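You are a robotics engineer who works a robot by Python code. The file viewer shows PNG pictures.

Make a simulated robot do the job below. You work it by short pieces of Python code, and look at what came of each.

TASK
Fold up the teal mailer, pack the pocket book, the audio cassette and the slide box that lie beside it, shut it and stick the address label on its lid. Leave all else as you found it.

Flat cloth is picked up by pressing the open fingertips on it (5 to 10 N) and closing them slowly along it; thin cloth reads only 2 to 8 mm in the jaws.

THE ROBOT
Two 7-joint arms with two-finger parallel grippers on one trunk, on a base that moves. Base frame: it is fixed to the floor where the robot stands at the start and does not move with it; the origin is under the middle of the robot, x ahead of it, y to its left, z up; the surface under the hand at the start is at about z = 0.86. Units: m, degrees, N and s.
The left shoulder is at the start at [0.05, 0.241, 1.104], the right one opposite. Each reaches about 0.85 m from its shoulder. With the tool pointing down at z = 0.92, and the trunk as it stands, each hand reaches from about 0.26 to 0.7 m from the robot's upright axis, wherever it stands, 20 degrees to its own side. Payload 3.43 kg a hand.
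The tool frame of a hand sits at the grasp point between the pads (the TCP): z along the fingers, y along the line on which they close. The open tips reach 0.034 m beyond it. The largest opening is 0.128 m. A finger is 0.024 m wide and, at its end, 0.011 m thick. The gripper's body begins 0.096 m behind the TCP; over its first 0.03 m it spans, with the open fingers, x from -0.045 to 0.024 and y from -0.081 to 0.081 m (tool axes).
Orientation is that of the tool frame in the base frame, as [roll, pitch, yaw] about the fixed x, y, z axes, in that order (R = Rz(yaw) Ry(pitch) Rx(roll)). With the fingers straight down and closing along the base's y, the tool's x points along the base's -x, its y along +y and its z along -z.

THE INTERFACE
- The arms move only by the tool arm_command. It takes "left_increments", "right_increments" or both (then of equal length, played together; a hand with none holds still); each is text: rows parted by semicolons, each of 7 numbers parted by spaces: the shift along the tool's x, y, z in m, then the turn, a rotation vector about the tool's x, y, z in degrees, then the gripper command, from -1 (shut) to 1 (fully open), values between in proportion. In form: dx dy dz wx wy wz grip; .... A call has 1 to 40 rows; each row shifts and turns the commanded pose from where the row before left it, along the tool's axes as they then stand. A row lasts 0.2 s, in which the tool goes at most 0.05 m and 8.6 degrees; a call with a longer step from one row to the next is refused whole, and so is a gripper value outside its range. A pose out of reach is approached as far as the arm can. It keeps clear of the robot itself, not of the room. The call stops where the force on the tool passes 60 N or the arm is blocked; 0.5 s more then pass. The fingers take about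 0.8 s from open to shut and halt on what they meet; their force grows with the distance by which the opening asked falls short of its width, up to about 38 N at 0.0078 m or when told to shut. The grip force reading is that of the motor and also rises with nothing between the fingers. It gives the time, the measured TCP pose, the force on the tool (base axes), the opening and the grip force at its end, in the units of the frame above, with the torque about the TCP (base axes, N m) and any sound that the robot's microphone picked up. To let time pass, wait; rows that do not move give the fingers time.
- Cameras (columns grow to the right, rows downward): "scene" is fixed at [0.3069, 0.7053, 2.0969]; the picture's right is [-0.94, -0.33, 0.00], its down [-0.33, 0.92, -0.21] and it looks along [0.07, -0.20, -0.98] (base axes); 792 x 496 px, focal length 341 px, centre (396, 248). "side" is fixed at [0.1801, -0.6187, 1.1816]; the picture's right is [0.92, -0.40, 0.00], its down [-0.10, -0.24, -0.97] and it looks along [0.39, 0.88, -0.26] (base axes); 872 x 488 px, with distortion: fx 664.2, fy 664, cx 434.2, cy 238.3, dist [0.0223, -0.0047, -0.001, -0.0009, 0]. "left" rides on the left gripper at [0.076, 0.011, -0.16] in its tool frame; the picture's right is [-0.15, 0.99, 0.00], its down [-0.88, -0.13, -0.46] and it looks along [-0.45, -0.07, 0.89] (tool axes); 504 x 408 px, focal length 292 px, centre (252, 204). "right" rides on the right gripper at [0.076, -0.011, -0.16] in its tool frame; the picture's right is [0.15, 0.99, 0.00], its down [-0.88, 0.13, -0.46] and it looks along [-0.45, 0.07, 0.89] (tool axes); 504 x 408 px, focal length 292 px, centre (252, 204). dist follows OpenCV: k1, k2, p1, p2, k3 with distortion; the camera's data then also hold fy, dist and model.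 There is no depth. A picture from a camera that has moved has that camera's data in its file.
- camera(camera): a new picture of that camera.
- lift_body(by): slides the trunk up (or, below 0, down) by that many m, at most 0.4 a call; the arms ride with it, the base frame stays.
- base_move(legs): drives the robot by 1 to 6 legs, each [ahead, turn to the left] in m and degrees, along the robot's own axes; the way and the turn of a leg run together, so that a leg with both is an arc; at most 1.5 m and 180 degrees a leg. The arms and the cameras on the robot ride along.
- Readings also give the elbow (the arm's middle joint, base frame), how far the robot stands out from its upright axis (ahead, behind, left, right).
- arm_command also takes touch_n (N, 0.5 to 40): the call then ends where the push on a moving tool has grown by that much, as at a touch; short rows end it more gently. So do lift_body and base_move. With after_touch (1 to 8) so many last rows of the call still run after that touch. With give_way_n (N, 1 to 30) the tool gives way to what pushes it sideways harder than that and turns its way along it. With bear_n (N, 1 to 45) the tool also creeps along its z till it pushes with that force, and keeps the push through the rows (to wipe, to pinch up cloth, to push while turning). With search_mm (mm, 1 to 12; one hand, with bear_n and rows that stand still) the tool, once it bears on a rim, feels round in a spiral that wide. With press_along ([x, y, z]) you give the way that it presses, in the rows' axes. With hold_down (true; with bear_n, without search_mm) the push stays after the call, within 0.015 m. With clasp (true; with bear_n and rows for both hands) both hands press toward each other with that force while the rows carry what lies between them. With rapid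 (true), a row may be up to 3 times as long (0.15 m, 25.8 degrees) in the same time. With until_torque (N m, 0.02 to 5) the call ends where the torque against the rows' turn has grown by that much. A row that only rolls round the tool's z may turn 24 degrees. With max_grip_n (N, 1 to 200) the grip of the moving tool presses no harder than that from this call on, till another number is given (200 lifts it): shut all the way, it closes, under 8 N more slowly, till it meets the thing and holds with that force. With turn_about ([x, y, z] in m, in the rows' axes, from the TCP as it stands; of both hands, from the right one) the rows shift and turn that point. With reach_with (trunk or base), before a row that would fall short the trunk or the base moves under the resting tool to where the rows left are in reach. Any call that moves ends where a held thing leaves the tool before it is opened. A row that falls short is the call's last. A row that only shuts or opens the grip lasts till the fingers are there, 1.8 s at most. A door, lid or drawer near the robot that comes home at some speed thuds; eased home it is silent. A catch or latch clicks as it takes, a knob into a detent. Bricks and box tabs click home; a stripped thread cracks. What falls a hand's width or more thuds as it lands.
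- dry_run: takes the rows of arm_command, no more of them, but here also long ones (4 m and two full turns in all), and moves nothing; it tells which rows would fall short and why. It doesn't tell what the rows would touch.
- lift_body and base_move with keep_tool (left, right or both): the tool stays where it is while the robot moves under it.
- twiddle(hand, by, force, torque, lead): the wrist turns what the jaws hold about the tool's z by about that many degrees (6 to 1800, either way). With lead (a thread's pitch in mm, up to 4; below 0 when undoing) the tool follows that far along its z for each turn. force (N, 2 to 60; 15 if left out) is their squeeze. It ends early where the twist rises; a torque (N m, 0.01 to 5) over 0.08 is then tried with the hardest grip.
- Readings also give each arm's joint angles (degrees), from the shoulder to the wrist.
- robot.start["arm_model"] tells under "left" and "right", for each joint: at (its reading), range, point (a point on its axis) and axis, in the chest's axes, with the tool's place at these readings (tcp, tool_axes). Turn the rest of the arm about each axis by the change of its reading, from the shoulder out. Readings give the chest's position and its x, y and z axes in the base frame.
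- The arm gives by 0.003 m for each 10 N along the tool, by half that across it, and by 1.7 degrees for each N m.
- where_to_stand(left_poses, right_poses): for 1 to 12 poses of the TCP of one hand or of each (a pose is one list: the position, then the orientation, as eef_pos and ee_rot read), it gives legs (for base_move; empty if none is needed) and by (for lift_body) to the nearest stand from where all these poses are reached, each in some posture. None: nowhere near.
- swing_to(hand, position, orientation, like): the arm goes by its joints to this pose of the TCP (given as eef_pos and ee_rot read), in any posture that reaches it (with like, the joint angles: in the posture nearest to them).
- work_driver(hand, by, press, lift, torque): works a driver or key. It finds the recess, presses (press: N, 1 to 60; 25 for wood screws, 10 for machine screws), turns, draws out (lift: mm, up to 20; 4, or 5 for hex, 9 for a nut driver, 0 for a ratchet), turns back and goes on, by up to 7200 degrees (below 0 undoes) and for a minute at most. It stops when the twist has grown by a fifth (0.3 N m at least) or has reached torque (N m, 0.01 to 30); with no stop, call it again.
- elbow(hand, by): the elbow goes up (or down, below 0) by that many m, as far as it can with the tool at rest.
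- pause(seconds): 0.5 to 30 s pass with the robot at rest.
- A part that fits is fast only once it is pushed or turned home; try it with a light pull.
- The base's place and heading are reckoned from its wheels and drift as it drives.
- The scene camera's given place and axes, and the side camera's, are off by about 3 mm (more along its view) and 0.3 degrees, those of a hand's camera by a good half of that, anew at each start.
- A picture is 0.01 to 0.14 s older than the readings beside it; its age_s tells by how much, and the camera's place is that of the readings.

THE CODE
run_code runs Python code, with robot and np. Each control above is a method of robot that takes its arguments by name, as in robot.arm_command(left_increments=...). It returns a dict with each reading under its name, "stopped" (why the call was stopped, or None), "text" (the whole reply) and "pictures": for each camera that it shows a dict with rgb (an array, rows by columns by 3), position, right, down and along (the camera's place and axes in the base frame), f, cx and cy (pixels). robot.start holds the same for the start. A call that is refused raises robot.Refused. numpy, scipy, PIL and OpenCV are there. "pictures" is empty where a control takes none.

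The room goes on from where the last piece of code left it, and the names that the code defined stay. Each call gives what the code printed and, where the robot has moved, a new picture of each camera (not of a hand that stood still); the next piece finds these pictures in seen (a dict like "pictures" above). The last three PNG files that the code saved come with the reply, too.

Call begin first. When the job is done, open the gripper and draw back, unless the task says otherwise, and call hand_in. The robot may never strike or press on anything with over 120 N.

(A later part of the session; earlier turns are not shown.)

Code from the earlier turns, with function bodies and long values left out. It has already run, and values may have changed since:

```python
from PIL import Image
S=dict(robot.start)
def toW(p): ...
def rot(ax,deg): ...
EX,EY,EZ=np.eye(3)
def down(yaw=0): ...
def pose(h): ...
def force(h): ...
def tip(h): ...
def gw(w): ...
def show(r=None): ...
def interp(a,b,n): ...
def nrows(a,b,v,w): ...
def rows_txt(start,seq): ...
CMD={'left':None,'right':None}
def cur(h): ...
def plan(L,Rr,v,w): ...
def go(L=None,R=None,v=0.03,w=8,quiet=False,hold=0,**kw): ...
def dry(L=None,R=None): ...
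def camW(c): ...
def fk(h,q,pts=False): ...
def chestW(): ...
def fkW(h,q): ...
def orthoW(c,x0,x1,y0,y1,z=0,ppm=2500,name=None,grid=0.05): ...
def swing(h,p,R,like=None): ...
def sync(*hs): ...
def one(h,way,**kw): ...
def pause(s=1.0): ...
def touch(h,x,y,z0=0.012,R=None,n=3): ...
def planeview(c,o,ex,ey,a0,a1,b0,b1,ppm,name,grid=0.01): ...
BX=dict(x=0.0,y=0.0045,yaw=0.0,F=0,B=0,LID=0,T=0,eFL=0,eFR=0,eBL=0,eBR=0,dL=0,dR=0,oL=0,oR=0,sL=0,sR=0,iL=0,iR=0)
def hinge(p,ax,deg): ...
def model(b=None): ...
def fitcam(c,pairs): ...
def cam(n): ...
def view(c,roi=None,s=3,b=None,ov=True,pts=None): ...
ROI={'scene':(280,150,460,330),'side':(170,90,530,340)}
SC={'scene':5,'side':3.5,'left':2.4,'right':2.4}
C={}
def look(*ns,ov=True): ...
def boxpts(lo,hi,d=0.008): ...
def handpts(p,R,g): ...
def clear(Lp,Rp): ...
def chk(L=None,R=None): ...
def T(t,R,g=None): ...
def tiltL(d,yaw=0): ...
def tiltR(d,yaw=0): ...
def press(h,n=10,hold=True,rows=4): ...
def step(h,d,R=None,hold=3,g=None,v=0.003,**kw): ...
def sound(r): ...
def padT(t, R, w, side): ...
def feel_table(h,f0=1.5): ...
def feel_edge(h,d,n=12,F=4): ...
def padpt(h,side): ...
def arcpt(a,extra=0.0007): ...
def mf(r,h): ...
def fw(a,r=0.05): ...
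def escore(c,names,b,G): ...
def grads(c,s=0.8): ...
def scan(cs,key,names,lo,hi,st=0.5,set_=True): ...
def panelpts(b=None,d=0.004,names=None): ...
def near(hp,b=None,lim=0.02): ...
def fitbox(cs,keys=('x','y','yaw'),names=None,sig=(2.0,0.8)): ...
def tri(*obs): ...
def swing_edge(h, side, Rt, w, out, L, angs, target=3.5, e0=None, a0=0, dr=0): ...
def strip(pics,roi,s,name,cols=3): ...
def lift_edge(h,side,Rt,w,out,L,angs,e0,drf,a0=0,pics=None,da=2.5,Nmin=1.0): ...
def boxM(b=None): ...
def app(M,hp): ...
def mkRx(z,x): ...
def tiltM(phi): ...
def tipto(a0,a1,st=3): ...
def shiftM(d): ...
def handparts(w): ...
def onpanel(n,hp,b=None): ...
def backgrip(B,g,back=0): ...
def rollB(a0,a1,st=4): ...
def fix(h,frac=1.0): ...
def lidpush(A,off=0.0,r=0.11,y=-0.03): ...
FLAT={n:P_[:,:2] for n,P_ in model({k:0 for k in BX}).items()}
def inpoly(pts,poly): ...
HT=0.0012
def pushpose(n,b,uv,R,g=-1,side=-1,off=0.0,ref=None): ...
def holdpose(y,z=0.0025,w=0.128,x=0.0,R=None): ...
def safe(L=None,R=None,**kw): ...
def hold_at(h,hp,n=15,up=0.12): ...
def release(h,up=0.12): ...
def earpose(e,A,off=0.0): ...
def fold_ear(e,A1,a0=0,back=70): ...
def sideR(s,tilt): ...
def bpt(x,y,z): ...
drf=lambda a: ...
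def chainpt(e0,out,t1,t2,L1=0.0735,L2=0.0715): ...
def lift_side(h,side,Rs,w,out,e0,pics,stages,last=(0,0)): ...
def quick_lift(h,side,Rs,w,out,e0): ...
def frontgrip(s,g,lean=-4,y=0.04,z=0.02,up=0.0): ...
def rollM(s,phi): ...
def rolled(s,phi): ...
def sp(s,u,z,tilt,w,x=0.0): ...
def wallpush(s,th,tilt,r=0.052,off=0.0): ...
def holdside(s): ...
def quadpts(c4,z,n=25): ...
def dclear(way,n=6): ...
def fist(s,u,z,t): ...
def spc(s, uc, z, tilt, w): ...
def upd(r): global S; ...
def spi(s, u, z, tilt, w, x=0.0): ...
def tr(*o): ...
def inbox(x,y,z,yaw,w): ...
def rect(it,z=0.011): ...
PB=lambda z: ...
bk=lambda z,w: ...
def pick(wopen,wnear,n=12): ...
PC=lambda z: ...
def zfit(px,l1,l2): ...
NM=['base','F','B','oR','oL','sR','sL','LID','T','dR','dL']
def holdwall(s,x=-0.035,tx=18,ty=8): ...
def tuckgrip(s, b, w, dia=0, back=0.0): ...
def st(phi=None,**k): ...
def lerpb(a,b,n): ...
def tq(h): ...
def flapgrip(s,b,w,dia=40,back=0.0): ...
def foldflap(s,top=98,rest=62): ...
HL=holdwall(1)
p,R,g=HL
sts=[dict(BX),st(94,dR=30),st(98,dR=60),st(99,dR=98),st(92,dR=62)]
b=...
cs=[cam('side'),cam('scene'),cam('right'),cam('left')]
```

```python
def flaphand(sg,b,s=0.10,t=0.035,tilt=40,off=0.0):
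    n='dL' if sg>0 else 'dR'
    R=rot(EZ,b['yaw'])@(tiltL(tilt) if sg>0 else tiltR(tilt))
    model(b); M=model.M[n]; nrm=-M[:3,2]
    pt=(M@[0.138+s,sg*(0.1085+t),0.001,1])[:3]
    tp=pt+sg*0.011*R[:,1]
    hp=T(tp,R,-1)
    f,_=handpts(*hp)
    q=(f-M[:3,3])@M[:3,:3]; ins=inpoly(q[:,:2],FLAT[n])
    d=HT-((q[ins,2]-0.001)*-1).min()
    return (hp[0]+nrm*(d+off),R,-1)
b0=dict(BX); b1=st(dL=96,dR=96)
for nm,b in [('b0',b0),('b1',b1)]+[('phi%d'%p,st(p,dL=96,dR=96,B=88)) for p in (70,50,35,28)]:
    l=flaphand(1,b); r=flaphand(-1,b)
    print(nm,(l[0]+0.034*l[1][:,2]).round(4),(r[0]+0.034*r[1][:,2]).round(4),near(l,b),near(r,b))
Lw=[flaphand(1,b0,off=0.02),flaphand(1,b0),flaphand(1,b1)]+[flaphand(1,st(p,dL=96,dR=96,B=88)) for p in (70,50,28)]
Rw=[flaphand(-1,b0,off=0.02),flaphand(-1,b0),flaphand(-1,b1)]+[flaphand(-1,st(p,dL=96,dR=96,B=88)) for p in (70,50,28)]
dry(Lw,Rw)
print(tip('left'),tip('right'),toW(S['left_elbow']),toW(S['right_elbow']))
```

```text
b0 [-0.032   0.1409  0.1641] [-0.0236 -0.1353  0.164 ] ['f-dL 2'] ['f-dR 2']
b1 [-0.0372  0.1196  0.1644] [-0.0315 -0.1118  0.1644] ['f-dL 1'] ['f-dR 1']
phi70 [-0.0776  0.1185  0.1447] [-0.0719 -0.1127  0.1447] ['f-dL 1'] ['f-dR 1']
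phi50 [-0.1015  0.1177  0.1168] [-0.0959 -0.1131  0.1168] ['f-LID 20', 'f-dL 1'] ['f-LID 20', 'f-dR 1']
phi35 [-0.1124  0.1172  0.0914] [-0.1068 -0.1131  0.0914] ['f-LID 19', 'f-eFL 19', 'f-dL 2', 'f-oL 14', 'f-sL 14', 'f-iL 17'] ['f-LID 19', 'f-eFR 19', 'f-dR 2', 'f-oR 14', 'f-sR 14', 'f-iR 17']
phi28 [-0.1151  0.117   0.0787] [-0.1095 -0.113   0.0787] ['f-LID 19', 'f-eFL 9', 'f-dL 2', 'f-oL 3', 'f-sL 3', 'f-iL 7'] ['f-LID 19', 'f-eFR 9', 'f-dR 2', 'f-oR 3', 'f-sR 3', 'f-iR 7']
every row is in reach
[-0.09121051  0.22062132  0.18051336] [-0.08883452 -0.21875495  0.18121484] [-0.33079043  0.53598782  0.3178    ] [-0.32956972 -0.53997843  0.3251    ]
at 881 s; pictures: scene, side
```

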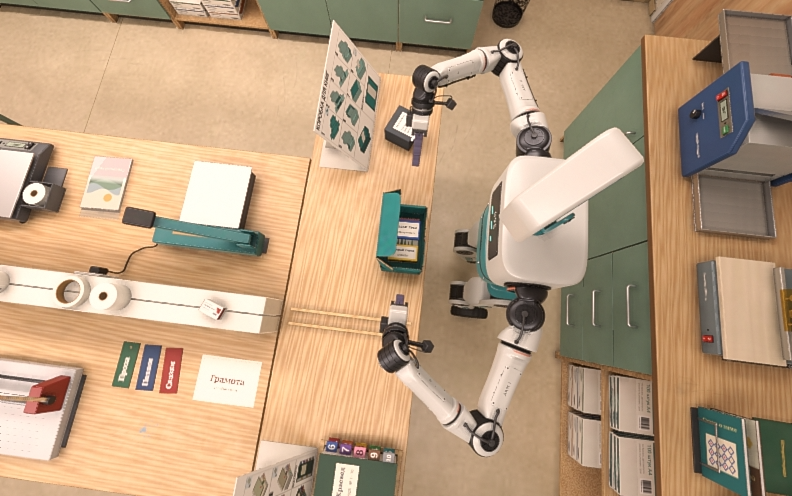

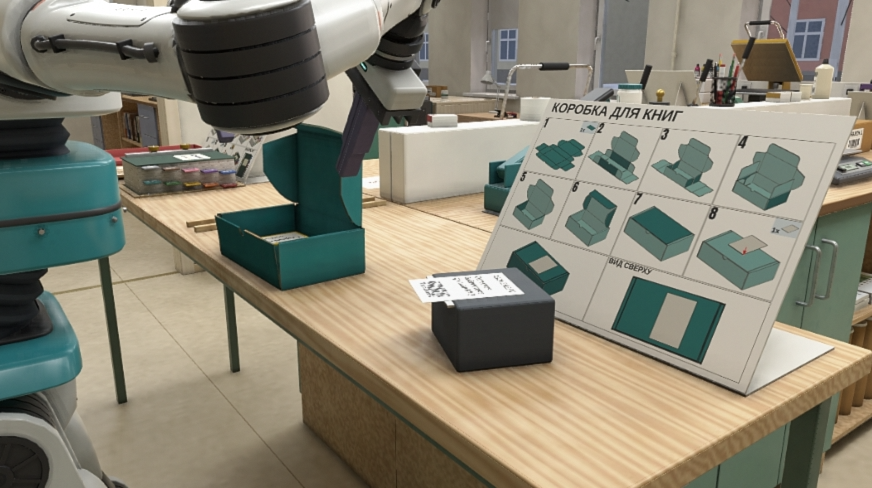

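```python
FS=dict(s=0.102,t=0.032)
b0=dict(BX)
go([flaphand(1,b0,off=0.012,**FS)],[flaphand(-1,b0,off=0.012,**FS)],v=0.02,hold=2,quiet=True)
fix('left',0.8); fix('right',0.8)
F0={h:force(h) for h in('left','right')}
b1=st(dL=94,dR=94)
bs=[b0]+lerpb(b0,b1,6)
r=go([flaphand(1,b,**FS) for b in bs],[flaphand(-1,b,**FS) for b in bs],v=0.004,hold=3)
print(mf(r,'left'),mf(r,'right'),F0)
BX.update(dL=94,dR=94)
look('scene','side')
```

```text
fix left [-0.001   0.001  -0.0001]
fix right [-0.0009  0.0011  0.0017]
t 886.4 stopped None []
  l tcp [-0.035   0.1414  0.1936] tip [-0.0345  0.1197  0.1674] z [ 0.01 -0.64 -0.77] y [-0.02  0.77 -0.64] F [-0.4  1.7  0.7] w 0.0003 J [  70   58  -58  109  -70   77 -130]
  r tcp [-0.0272 -0.1361  0.1916] tip [-0.0277 -0.1143  0.1655] z [-0.01  0.64 -0.77] y [-0.01  0.77  0.64] F [-0.8 -1.2  0. ] w 0.0 J [  72   55  -61  106  -69   77 -133]
[ 1.   1.8 -0.2] [-0.8 -1.4 -0.3] {'left': array([ 0.88033284, -0.18712052,  0.5       ]), 'right': array([ 0.14176501, -1.2569418 ,  0.8       ])}
at 886 s; pictures: scene, right, left, side, a.png, b.png
```

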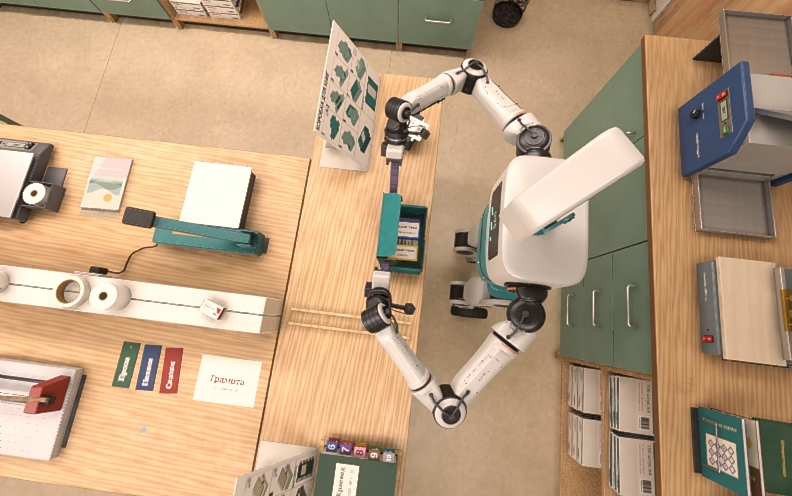

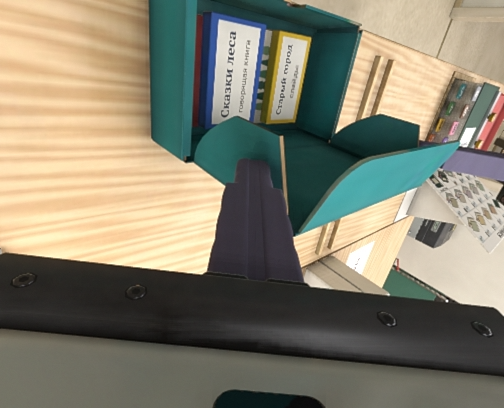

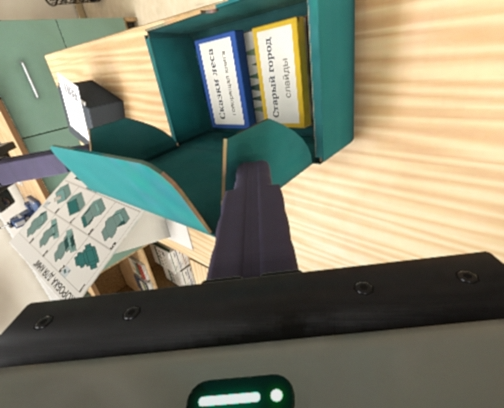

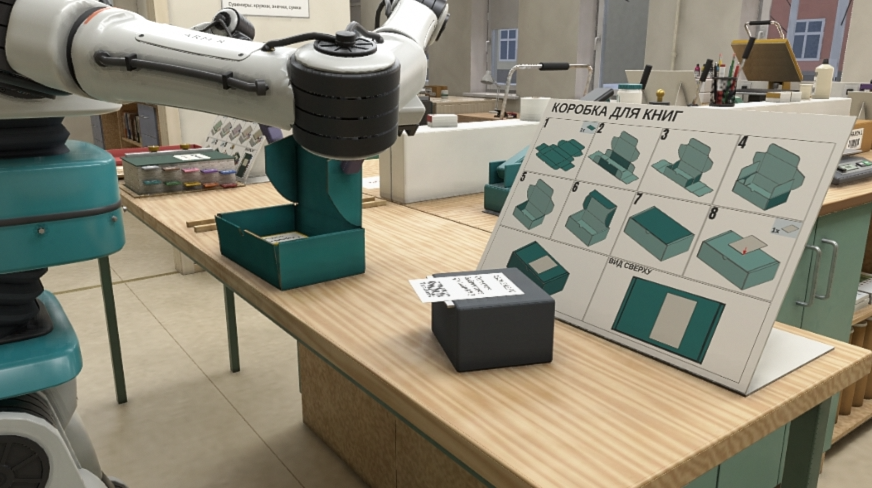

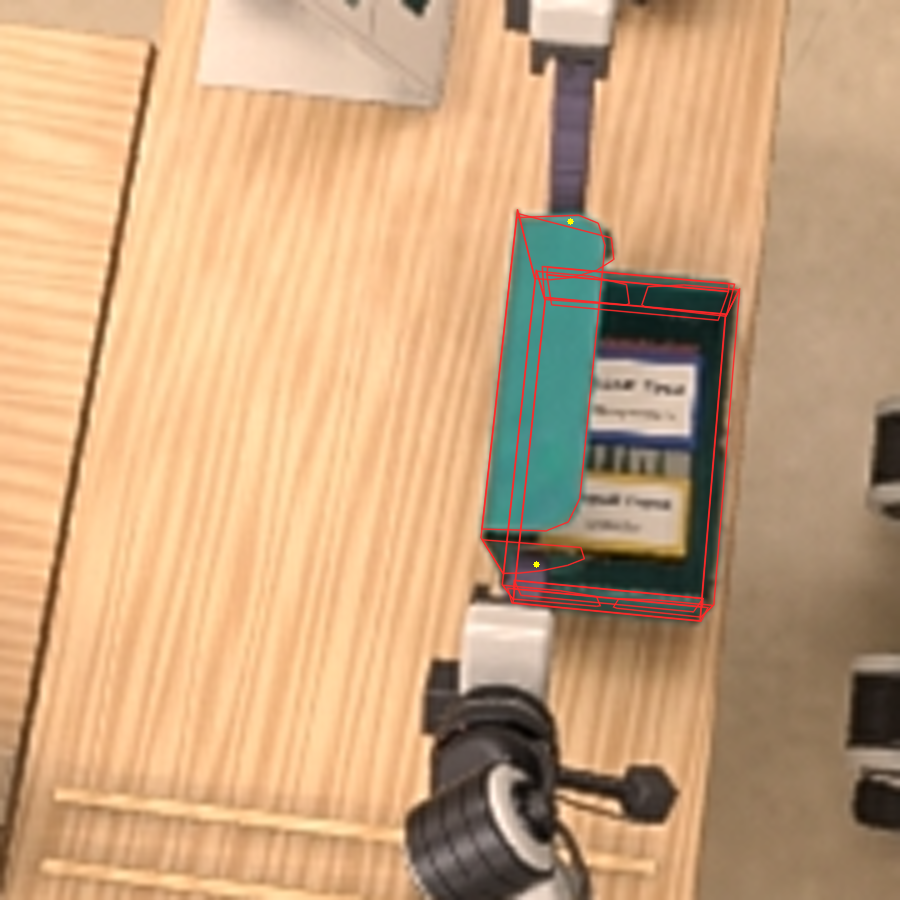

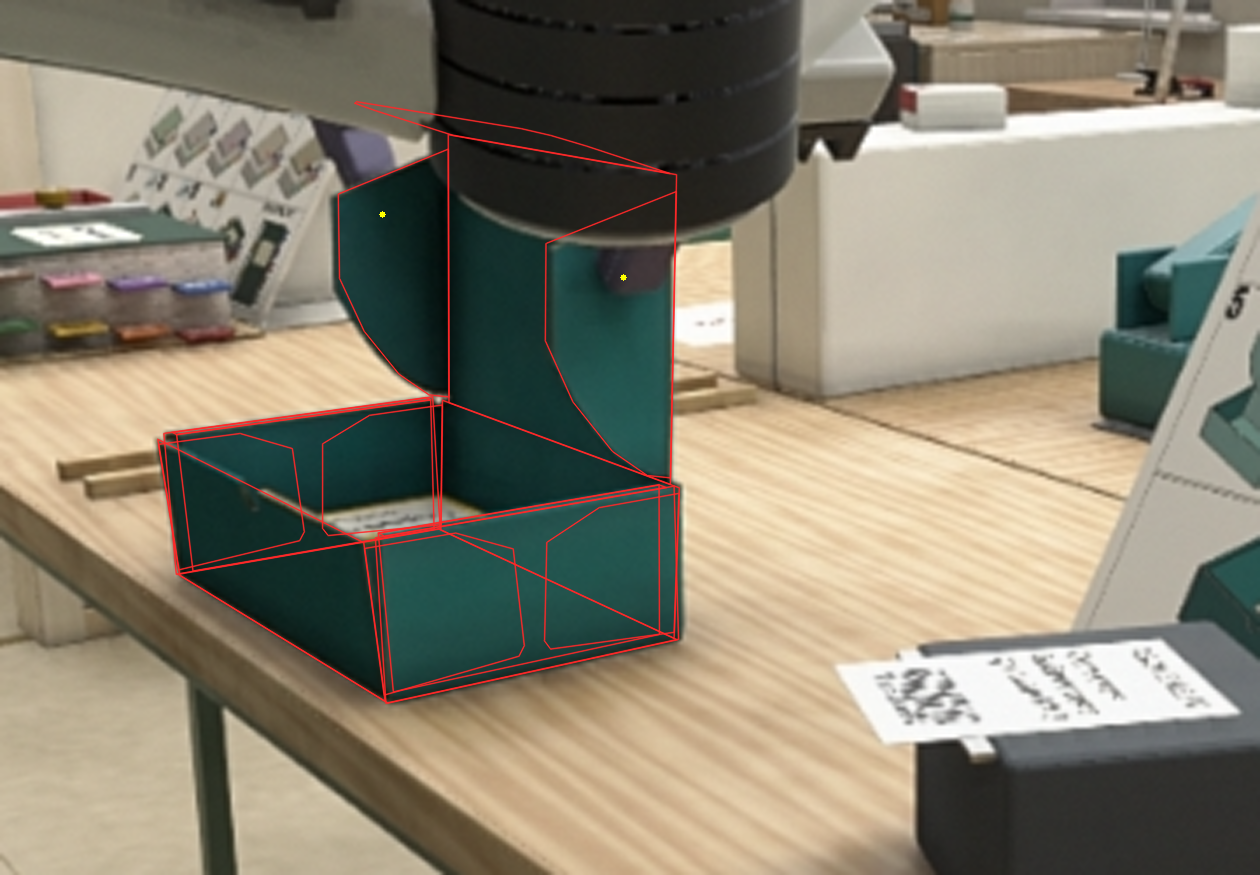

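```python
ph0=180-BX['B']-BX['LID']
bs=[st(p,dL=96,dR=96) for p in np.linspace(ph0,75,8)]
r=go([flaphand(1,b,**FS) for b in bs],[flaphand(-1,b,**FS) for b in bs],v=0.005,hold=3)
print(mf(r,'left'),mf(r,'right'))
BX.update(bs[-1])
look('scene','side','right')
```

```text
t 888.9 stopped None []
  l tcp [-0.0662  0.142   0.1801] tip [-0.0658  0.1203  0.1539] z [ 0.01 -0.64 -0.77] y [-0.02  0.77 -0.64] F [0.7 1.1 0.6] w 0.0003 J [  66   62  -57  117  -70   74 -128]
  r tcp [-0.0589 -0.1356  0.1786] tip [-0.0594 -0.1138  0.1525] z [-0.01  0.64 -0.77] y [-0.01  0.77  0.64] F [ 1.6 -1.5  0. ] w 0.0 J [  71   60  -63  114  -69   72 -131]
[0.3 1.1 0.8] [-0.2 -1.5  0.5]
at 889 s; pictures: scene, right, left, side, a.png, b.png, c.png
```

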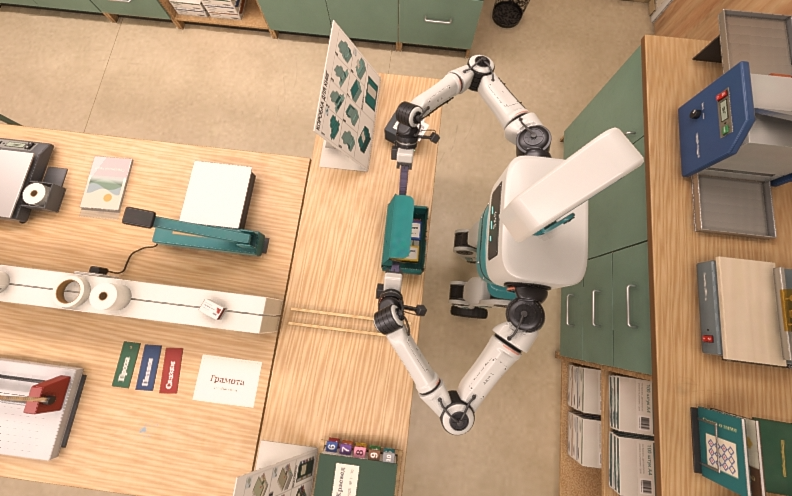

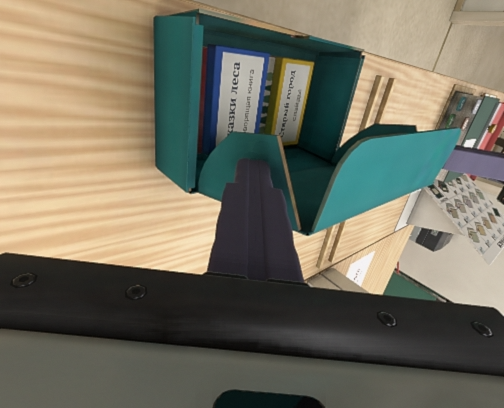

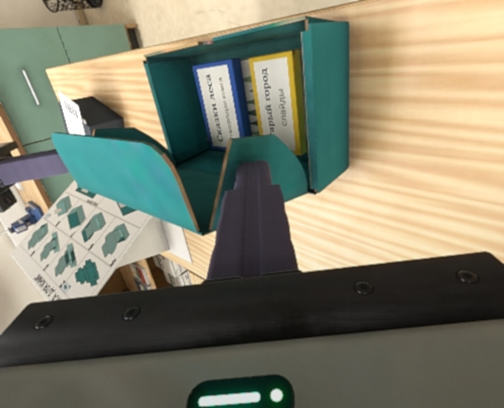

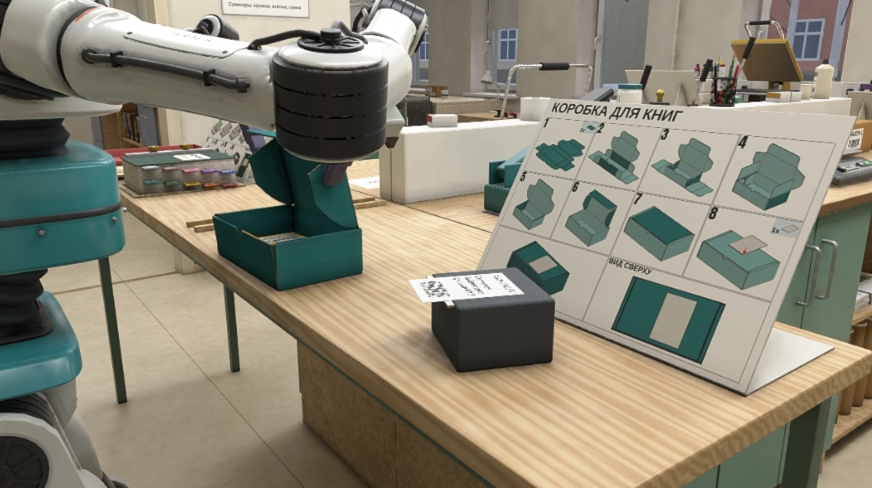

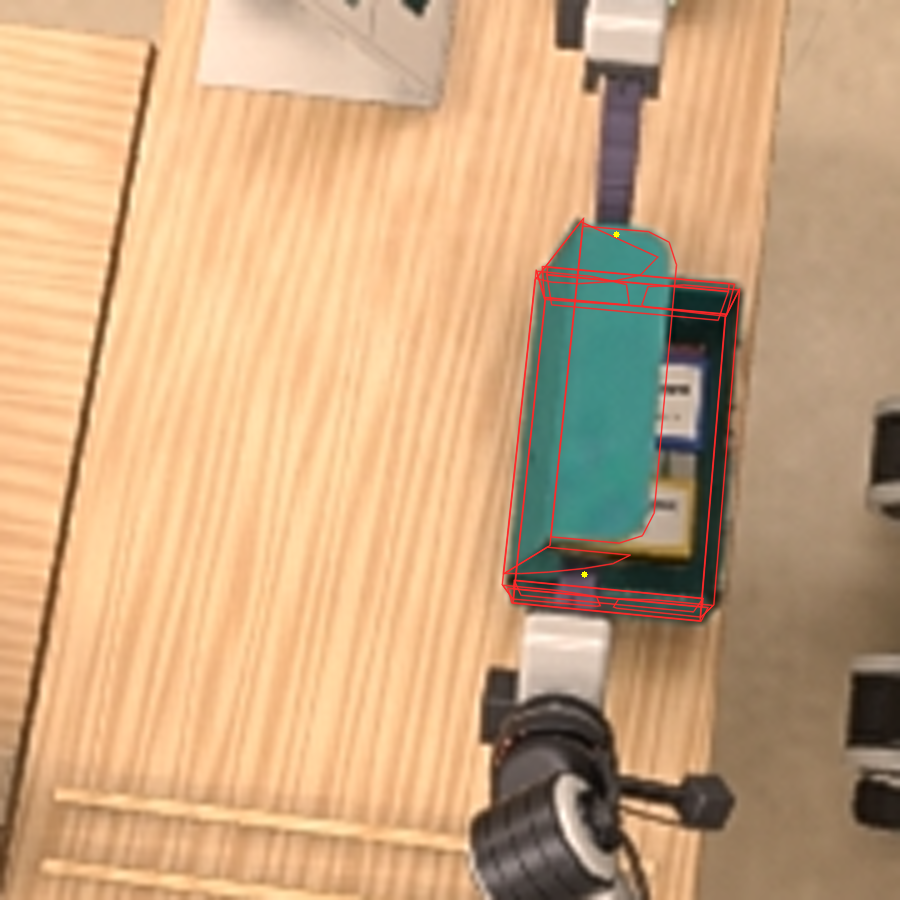

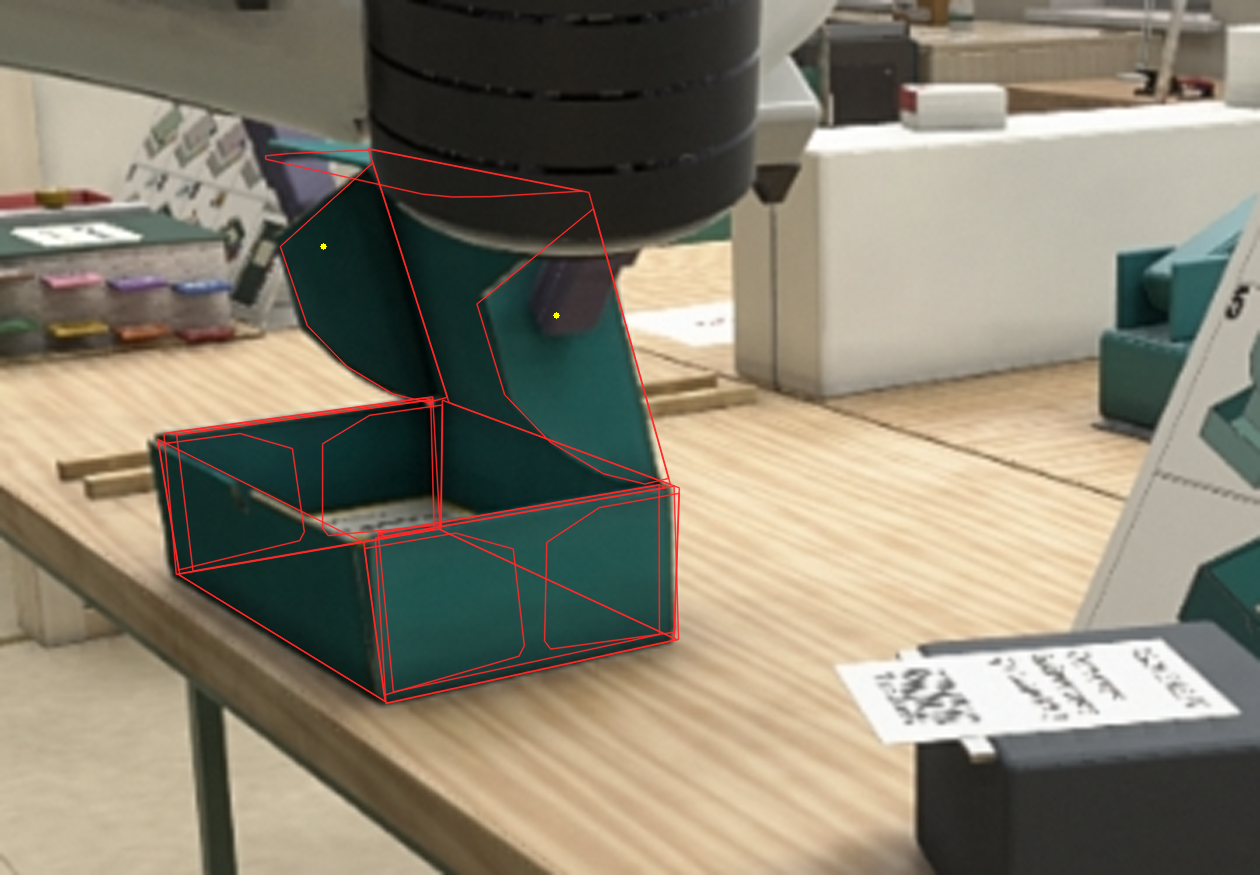

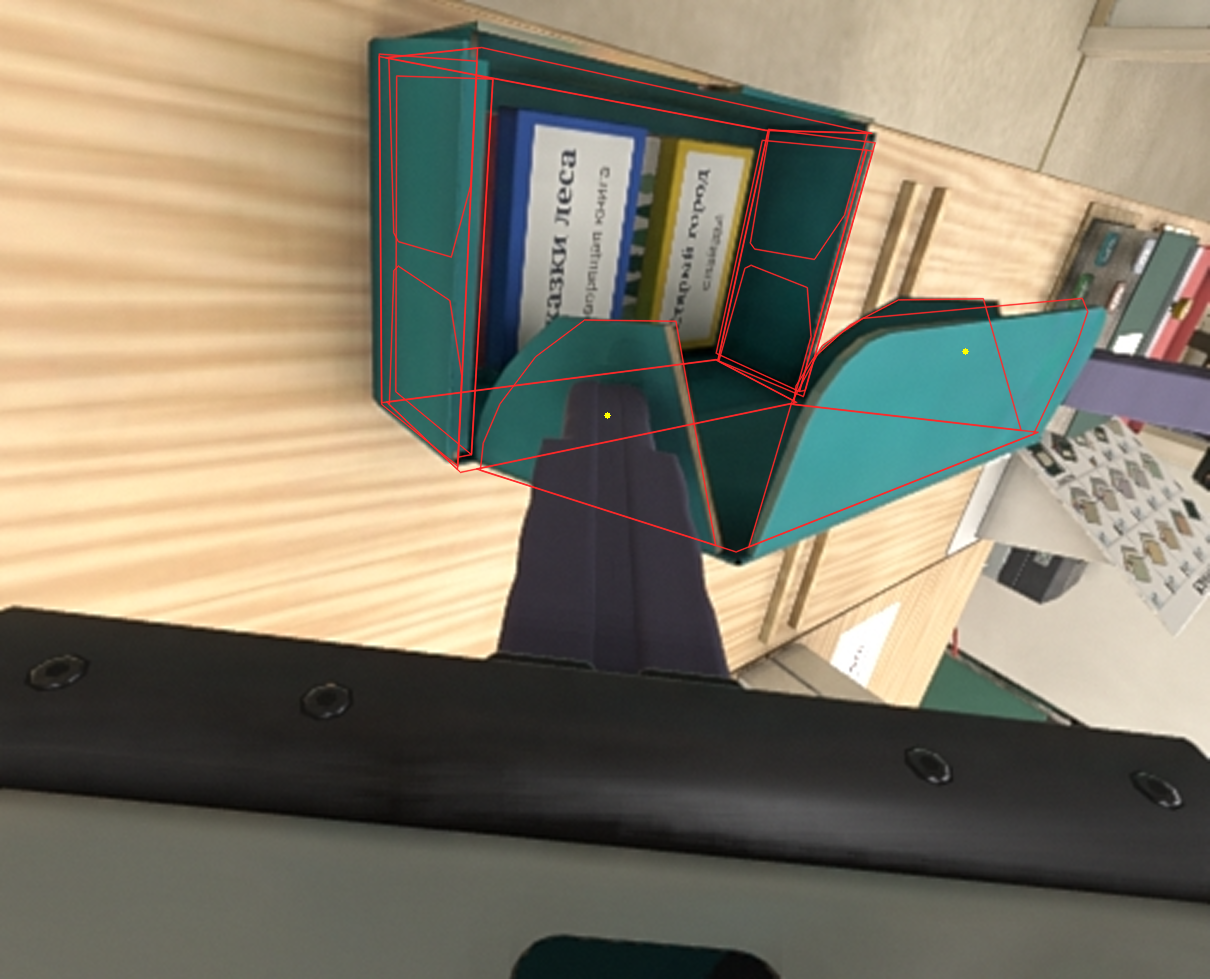

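```python
bref=dict(BX)
fitbox([C['scene'],C['side']],('x','y','yaw','F','B','LID'),names=['base','F','B','LID','oL','oR','T','dL','dR'])
fitbox([C['scene'],C['side']],('dL','dR','T'),names=['T','dL','dR'])
print(180-BX['B']-BX['LID'])
Image.fromarray(view(C['side'],ROI['side'],SC['side'])).save('b.png')
Image.fromarray(view(C['scene'],ROI['scene'],SC['scene'])).save('a.png')
```

```text
{'x': -0.0831, 'y': 0.0036, 'yaw': 1.5681, 'F': 87.5477, 'B': 85.0696, 'LID': 17.434}
{'dL': 90.1525, 'dR': 92.0226, 'T': 64.416}
77.49640000000001
at 889 s; pictures: b.png, a.png
```

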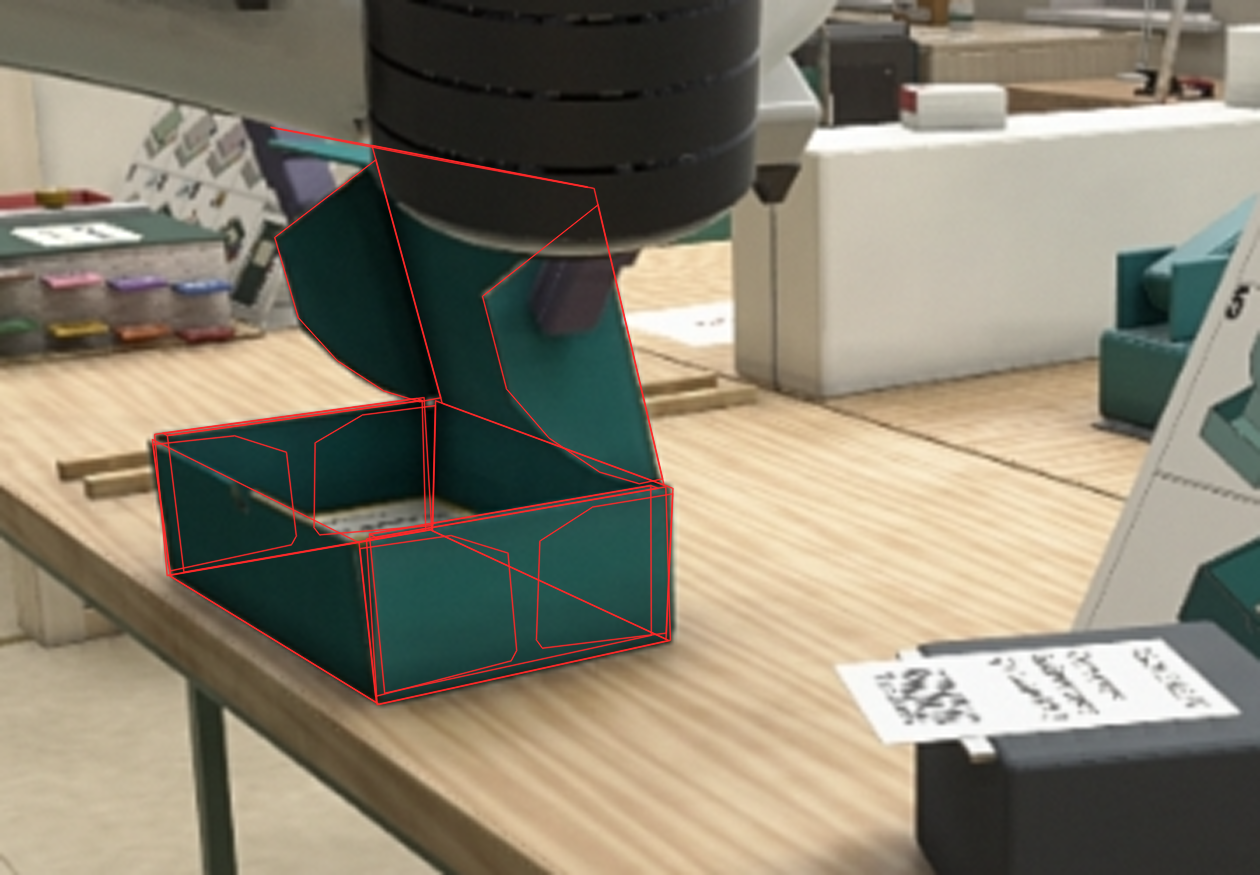

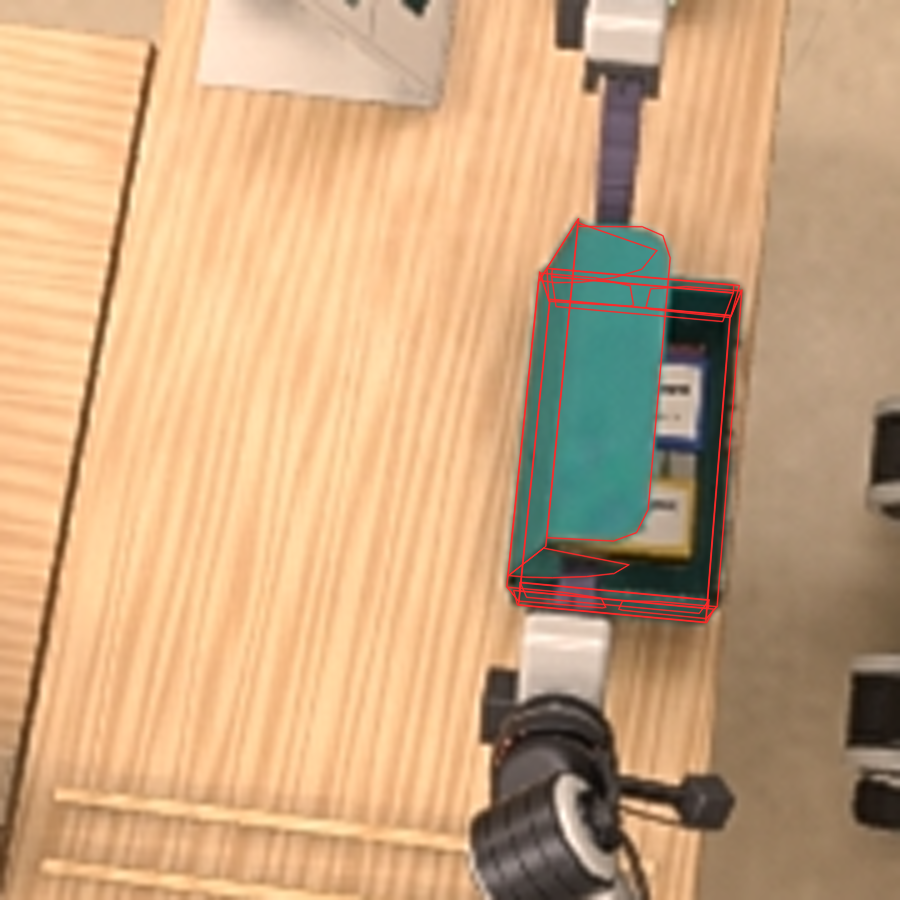

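```python
BX['T']=73.8
print(flaphand(1,st(77.5,dL=96,dR=96),**FS)[0],CMD['left'][0],flaphand(-1,st(77.5,dL=96,dR=96),**FS)[0],CMD['right'][0])
bs=[st(p,dL=101,dR=100) for p in np.linspace(76,56,9)]
r=go([flaphand(1,b,**FS) for b in bs],[flaphand(-1,b,**FS) for b in bs],v=0.005,hold=3)
print(mf(r,'left'),mf(r,'right'))
BX.update(bs[-1]); BX.update(dL=95,dR=95)
look('left','side','right')
```

```text
[-0.0651619   0.14199039  0.18115949] [-0.06577128  0.14100184  0.17881774] [-0.05761747 -0.13360173  0.18115949] [-0.05907311 -0.13458627  0.17881774]
t 891.4 stopped None []
  l tcp [-0.0961  0.1383  0.1588] tip [-0.0956  0.1166  0.1327] z [ 0.02 -0.64 -0.77] y [-0.03  0.77 -0.64] F [-0.2  2.2  1.4] w 0.0003 J [  62   66  -58  124  -73   68 -126]
  r tcp [-0.088  -0.1324  0.1536] tip [-0.0884 -0.1105  0.1276] z [-0.01  0.64 -0.76] y [-0.01  0.76  0.64] F [ 0.7 -2.3  1.5] w 0.0 J [  67   64  -64  120  -71   68 -130]
[-0.   2.   1.7] [ 0.8 -1.7  1.8]
at 891 s; pictures: scene, right, left, side, a.png, b.png, c.png
```

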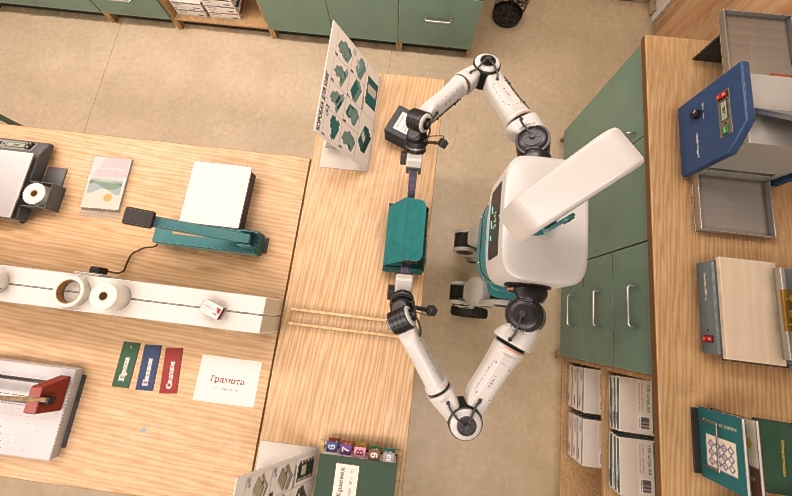

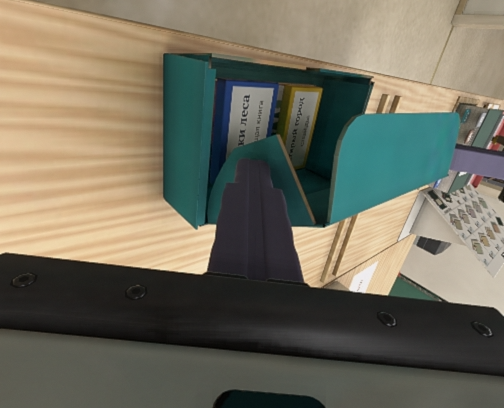

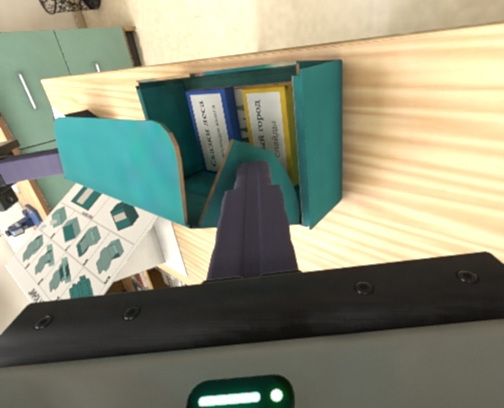

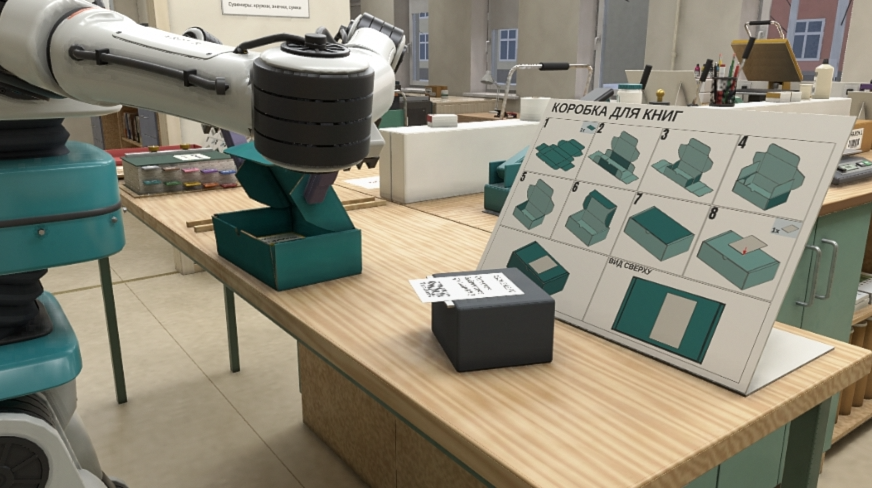

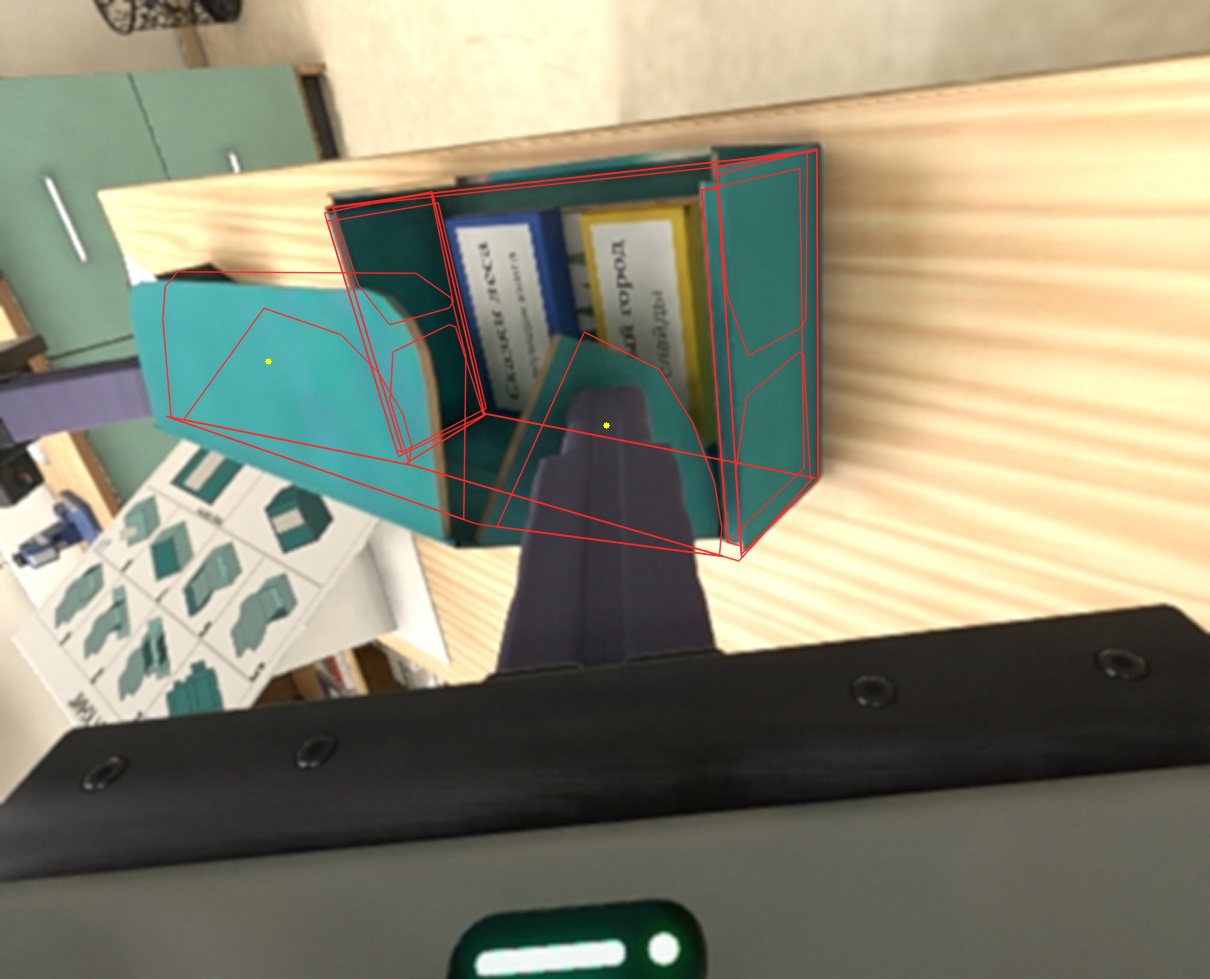

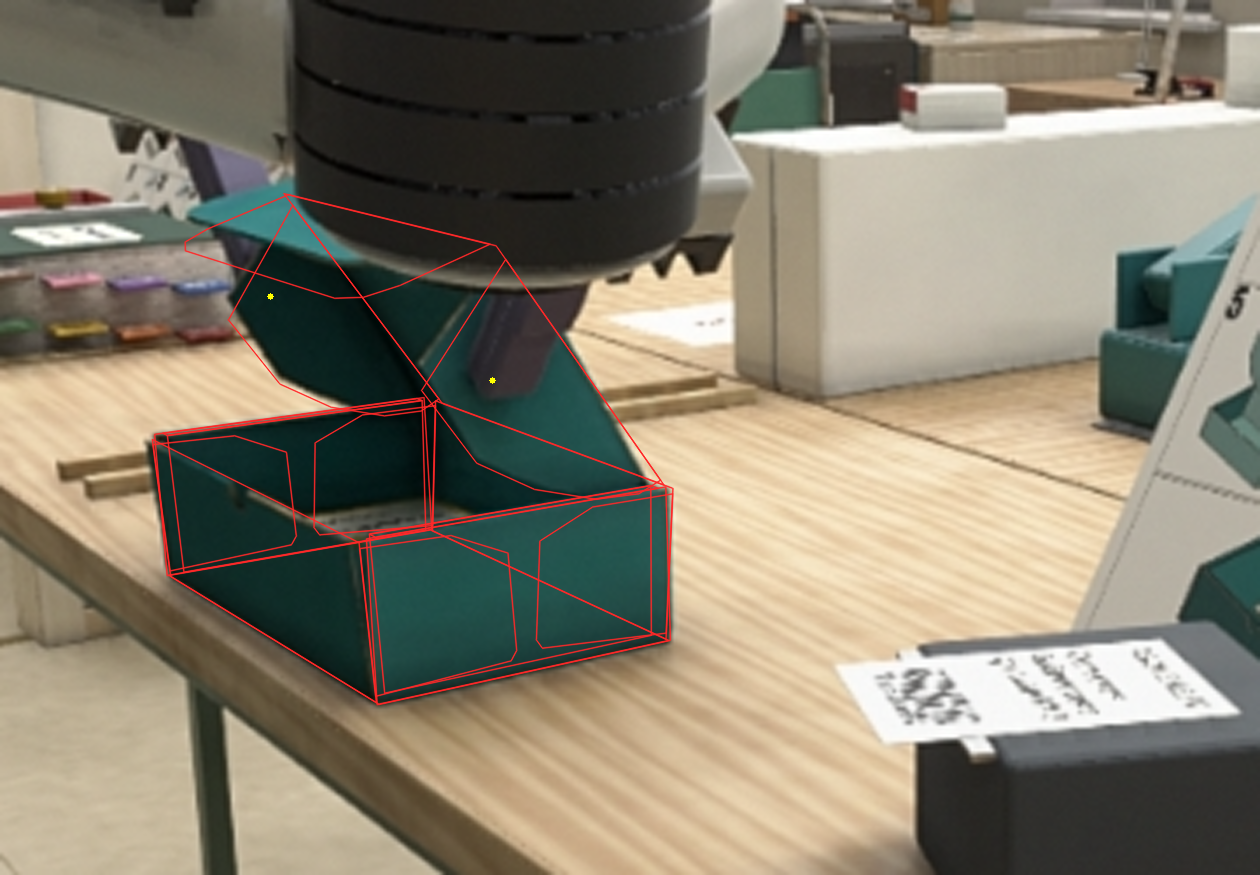

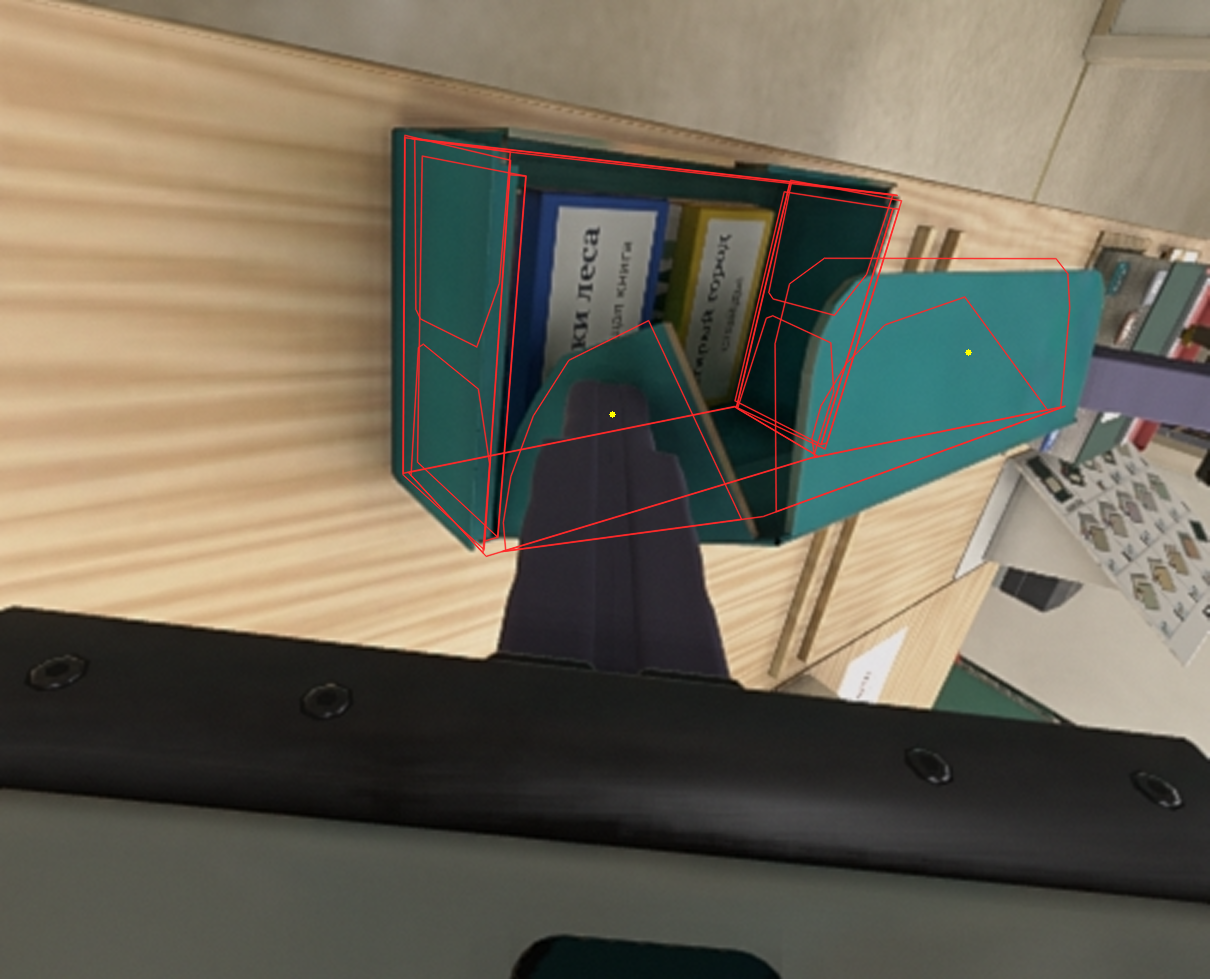

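```python
C['scene']=seen['scene']
BX.update(B=91,LID=180-91-62)
fitbox([C['scene'],C['side'],C['left'],C['right']],('B','LID','dL','dR'),names=['B','LID','T','dL','dR'])
print(180-BX['B']-BX['LID'])
Image.fromarray(np.hstack([view(C['left'],(250,150,350,250),7,ov=False),view(C['right'],(160,150,260,250),7,ov=False)])).save('a.png')
Image.fromarray(view(C['side'],(200,130,380,300),6,ov=False)).save('b.png')
Image.fromarray(view(C['side'],(200,130,380,300),6,ov=True)).save('c.png')
```

```text
{'B': 91.7902, 'LID': 26.39, 'dL': 93.3187, 'dR': 93.7499}
61.8198
at 891 s; pictures: a.png, b.png, c.png
```

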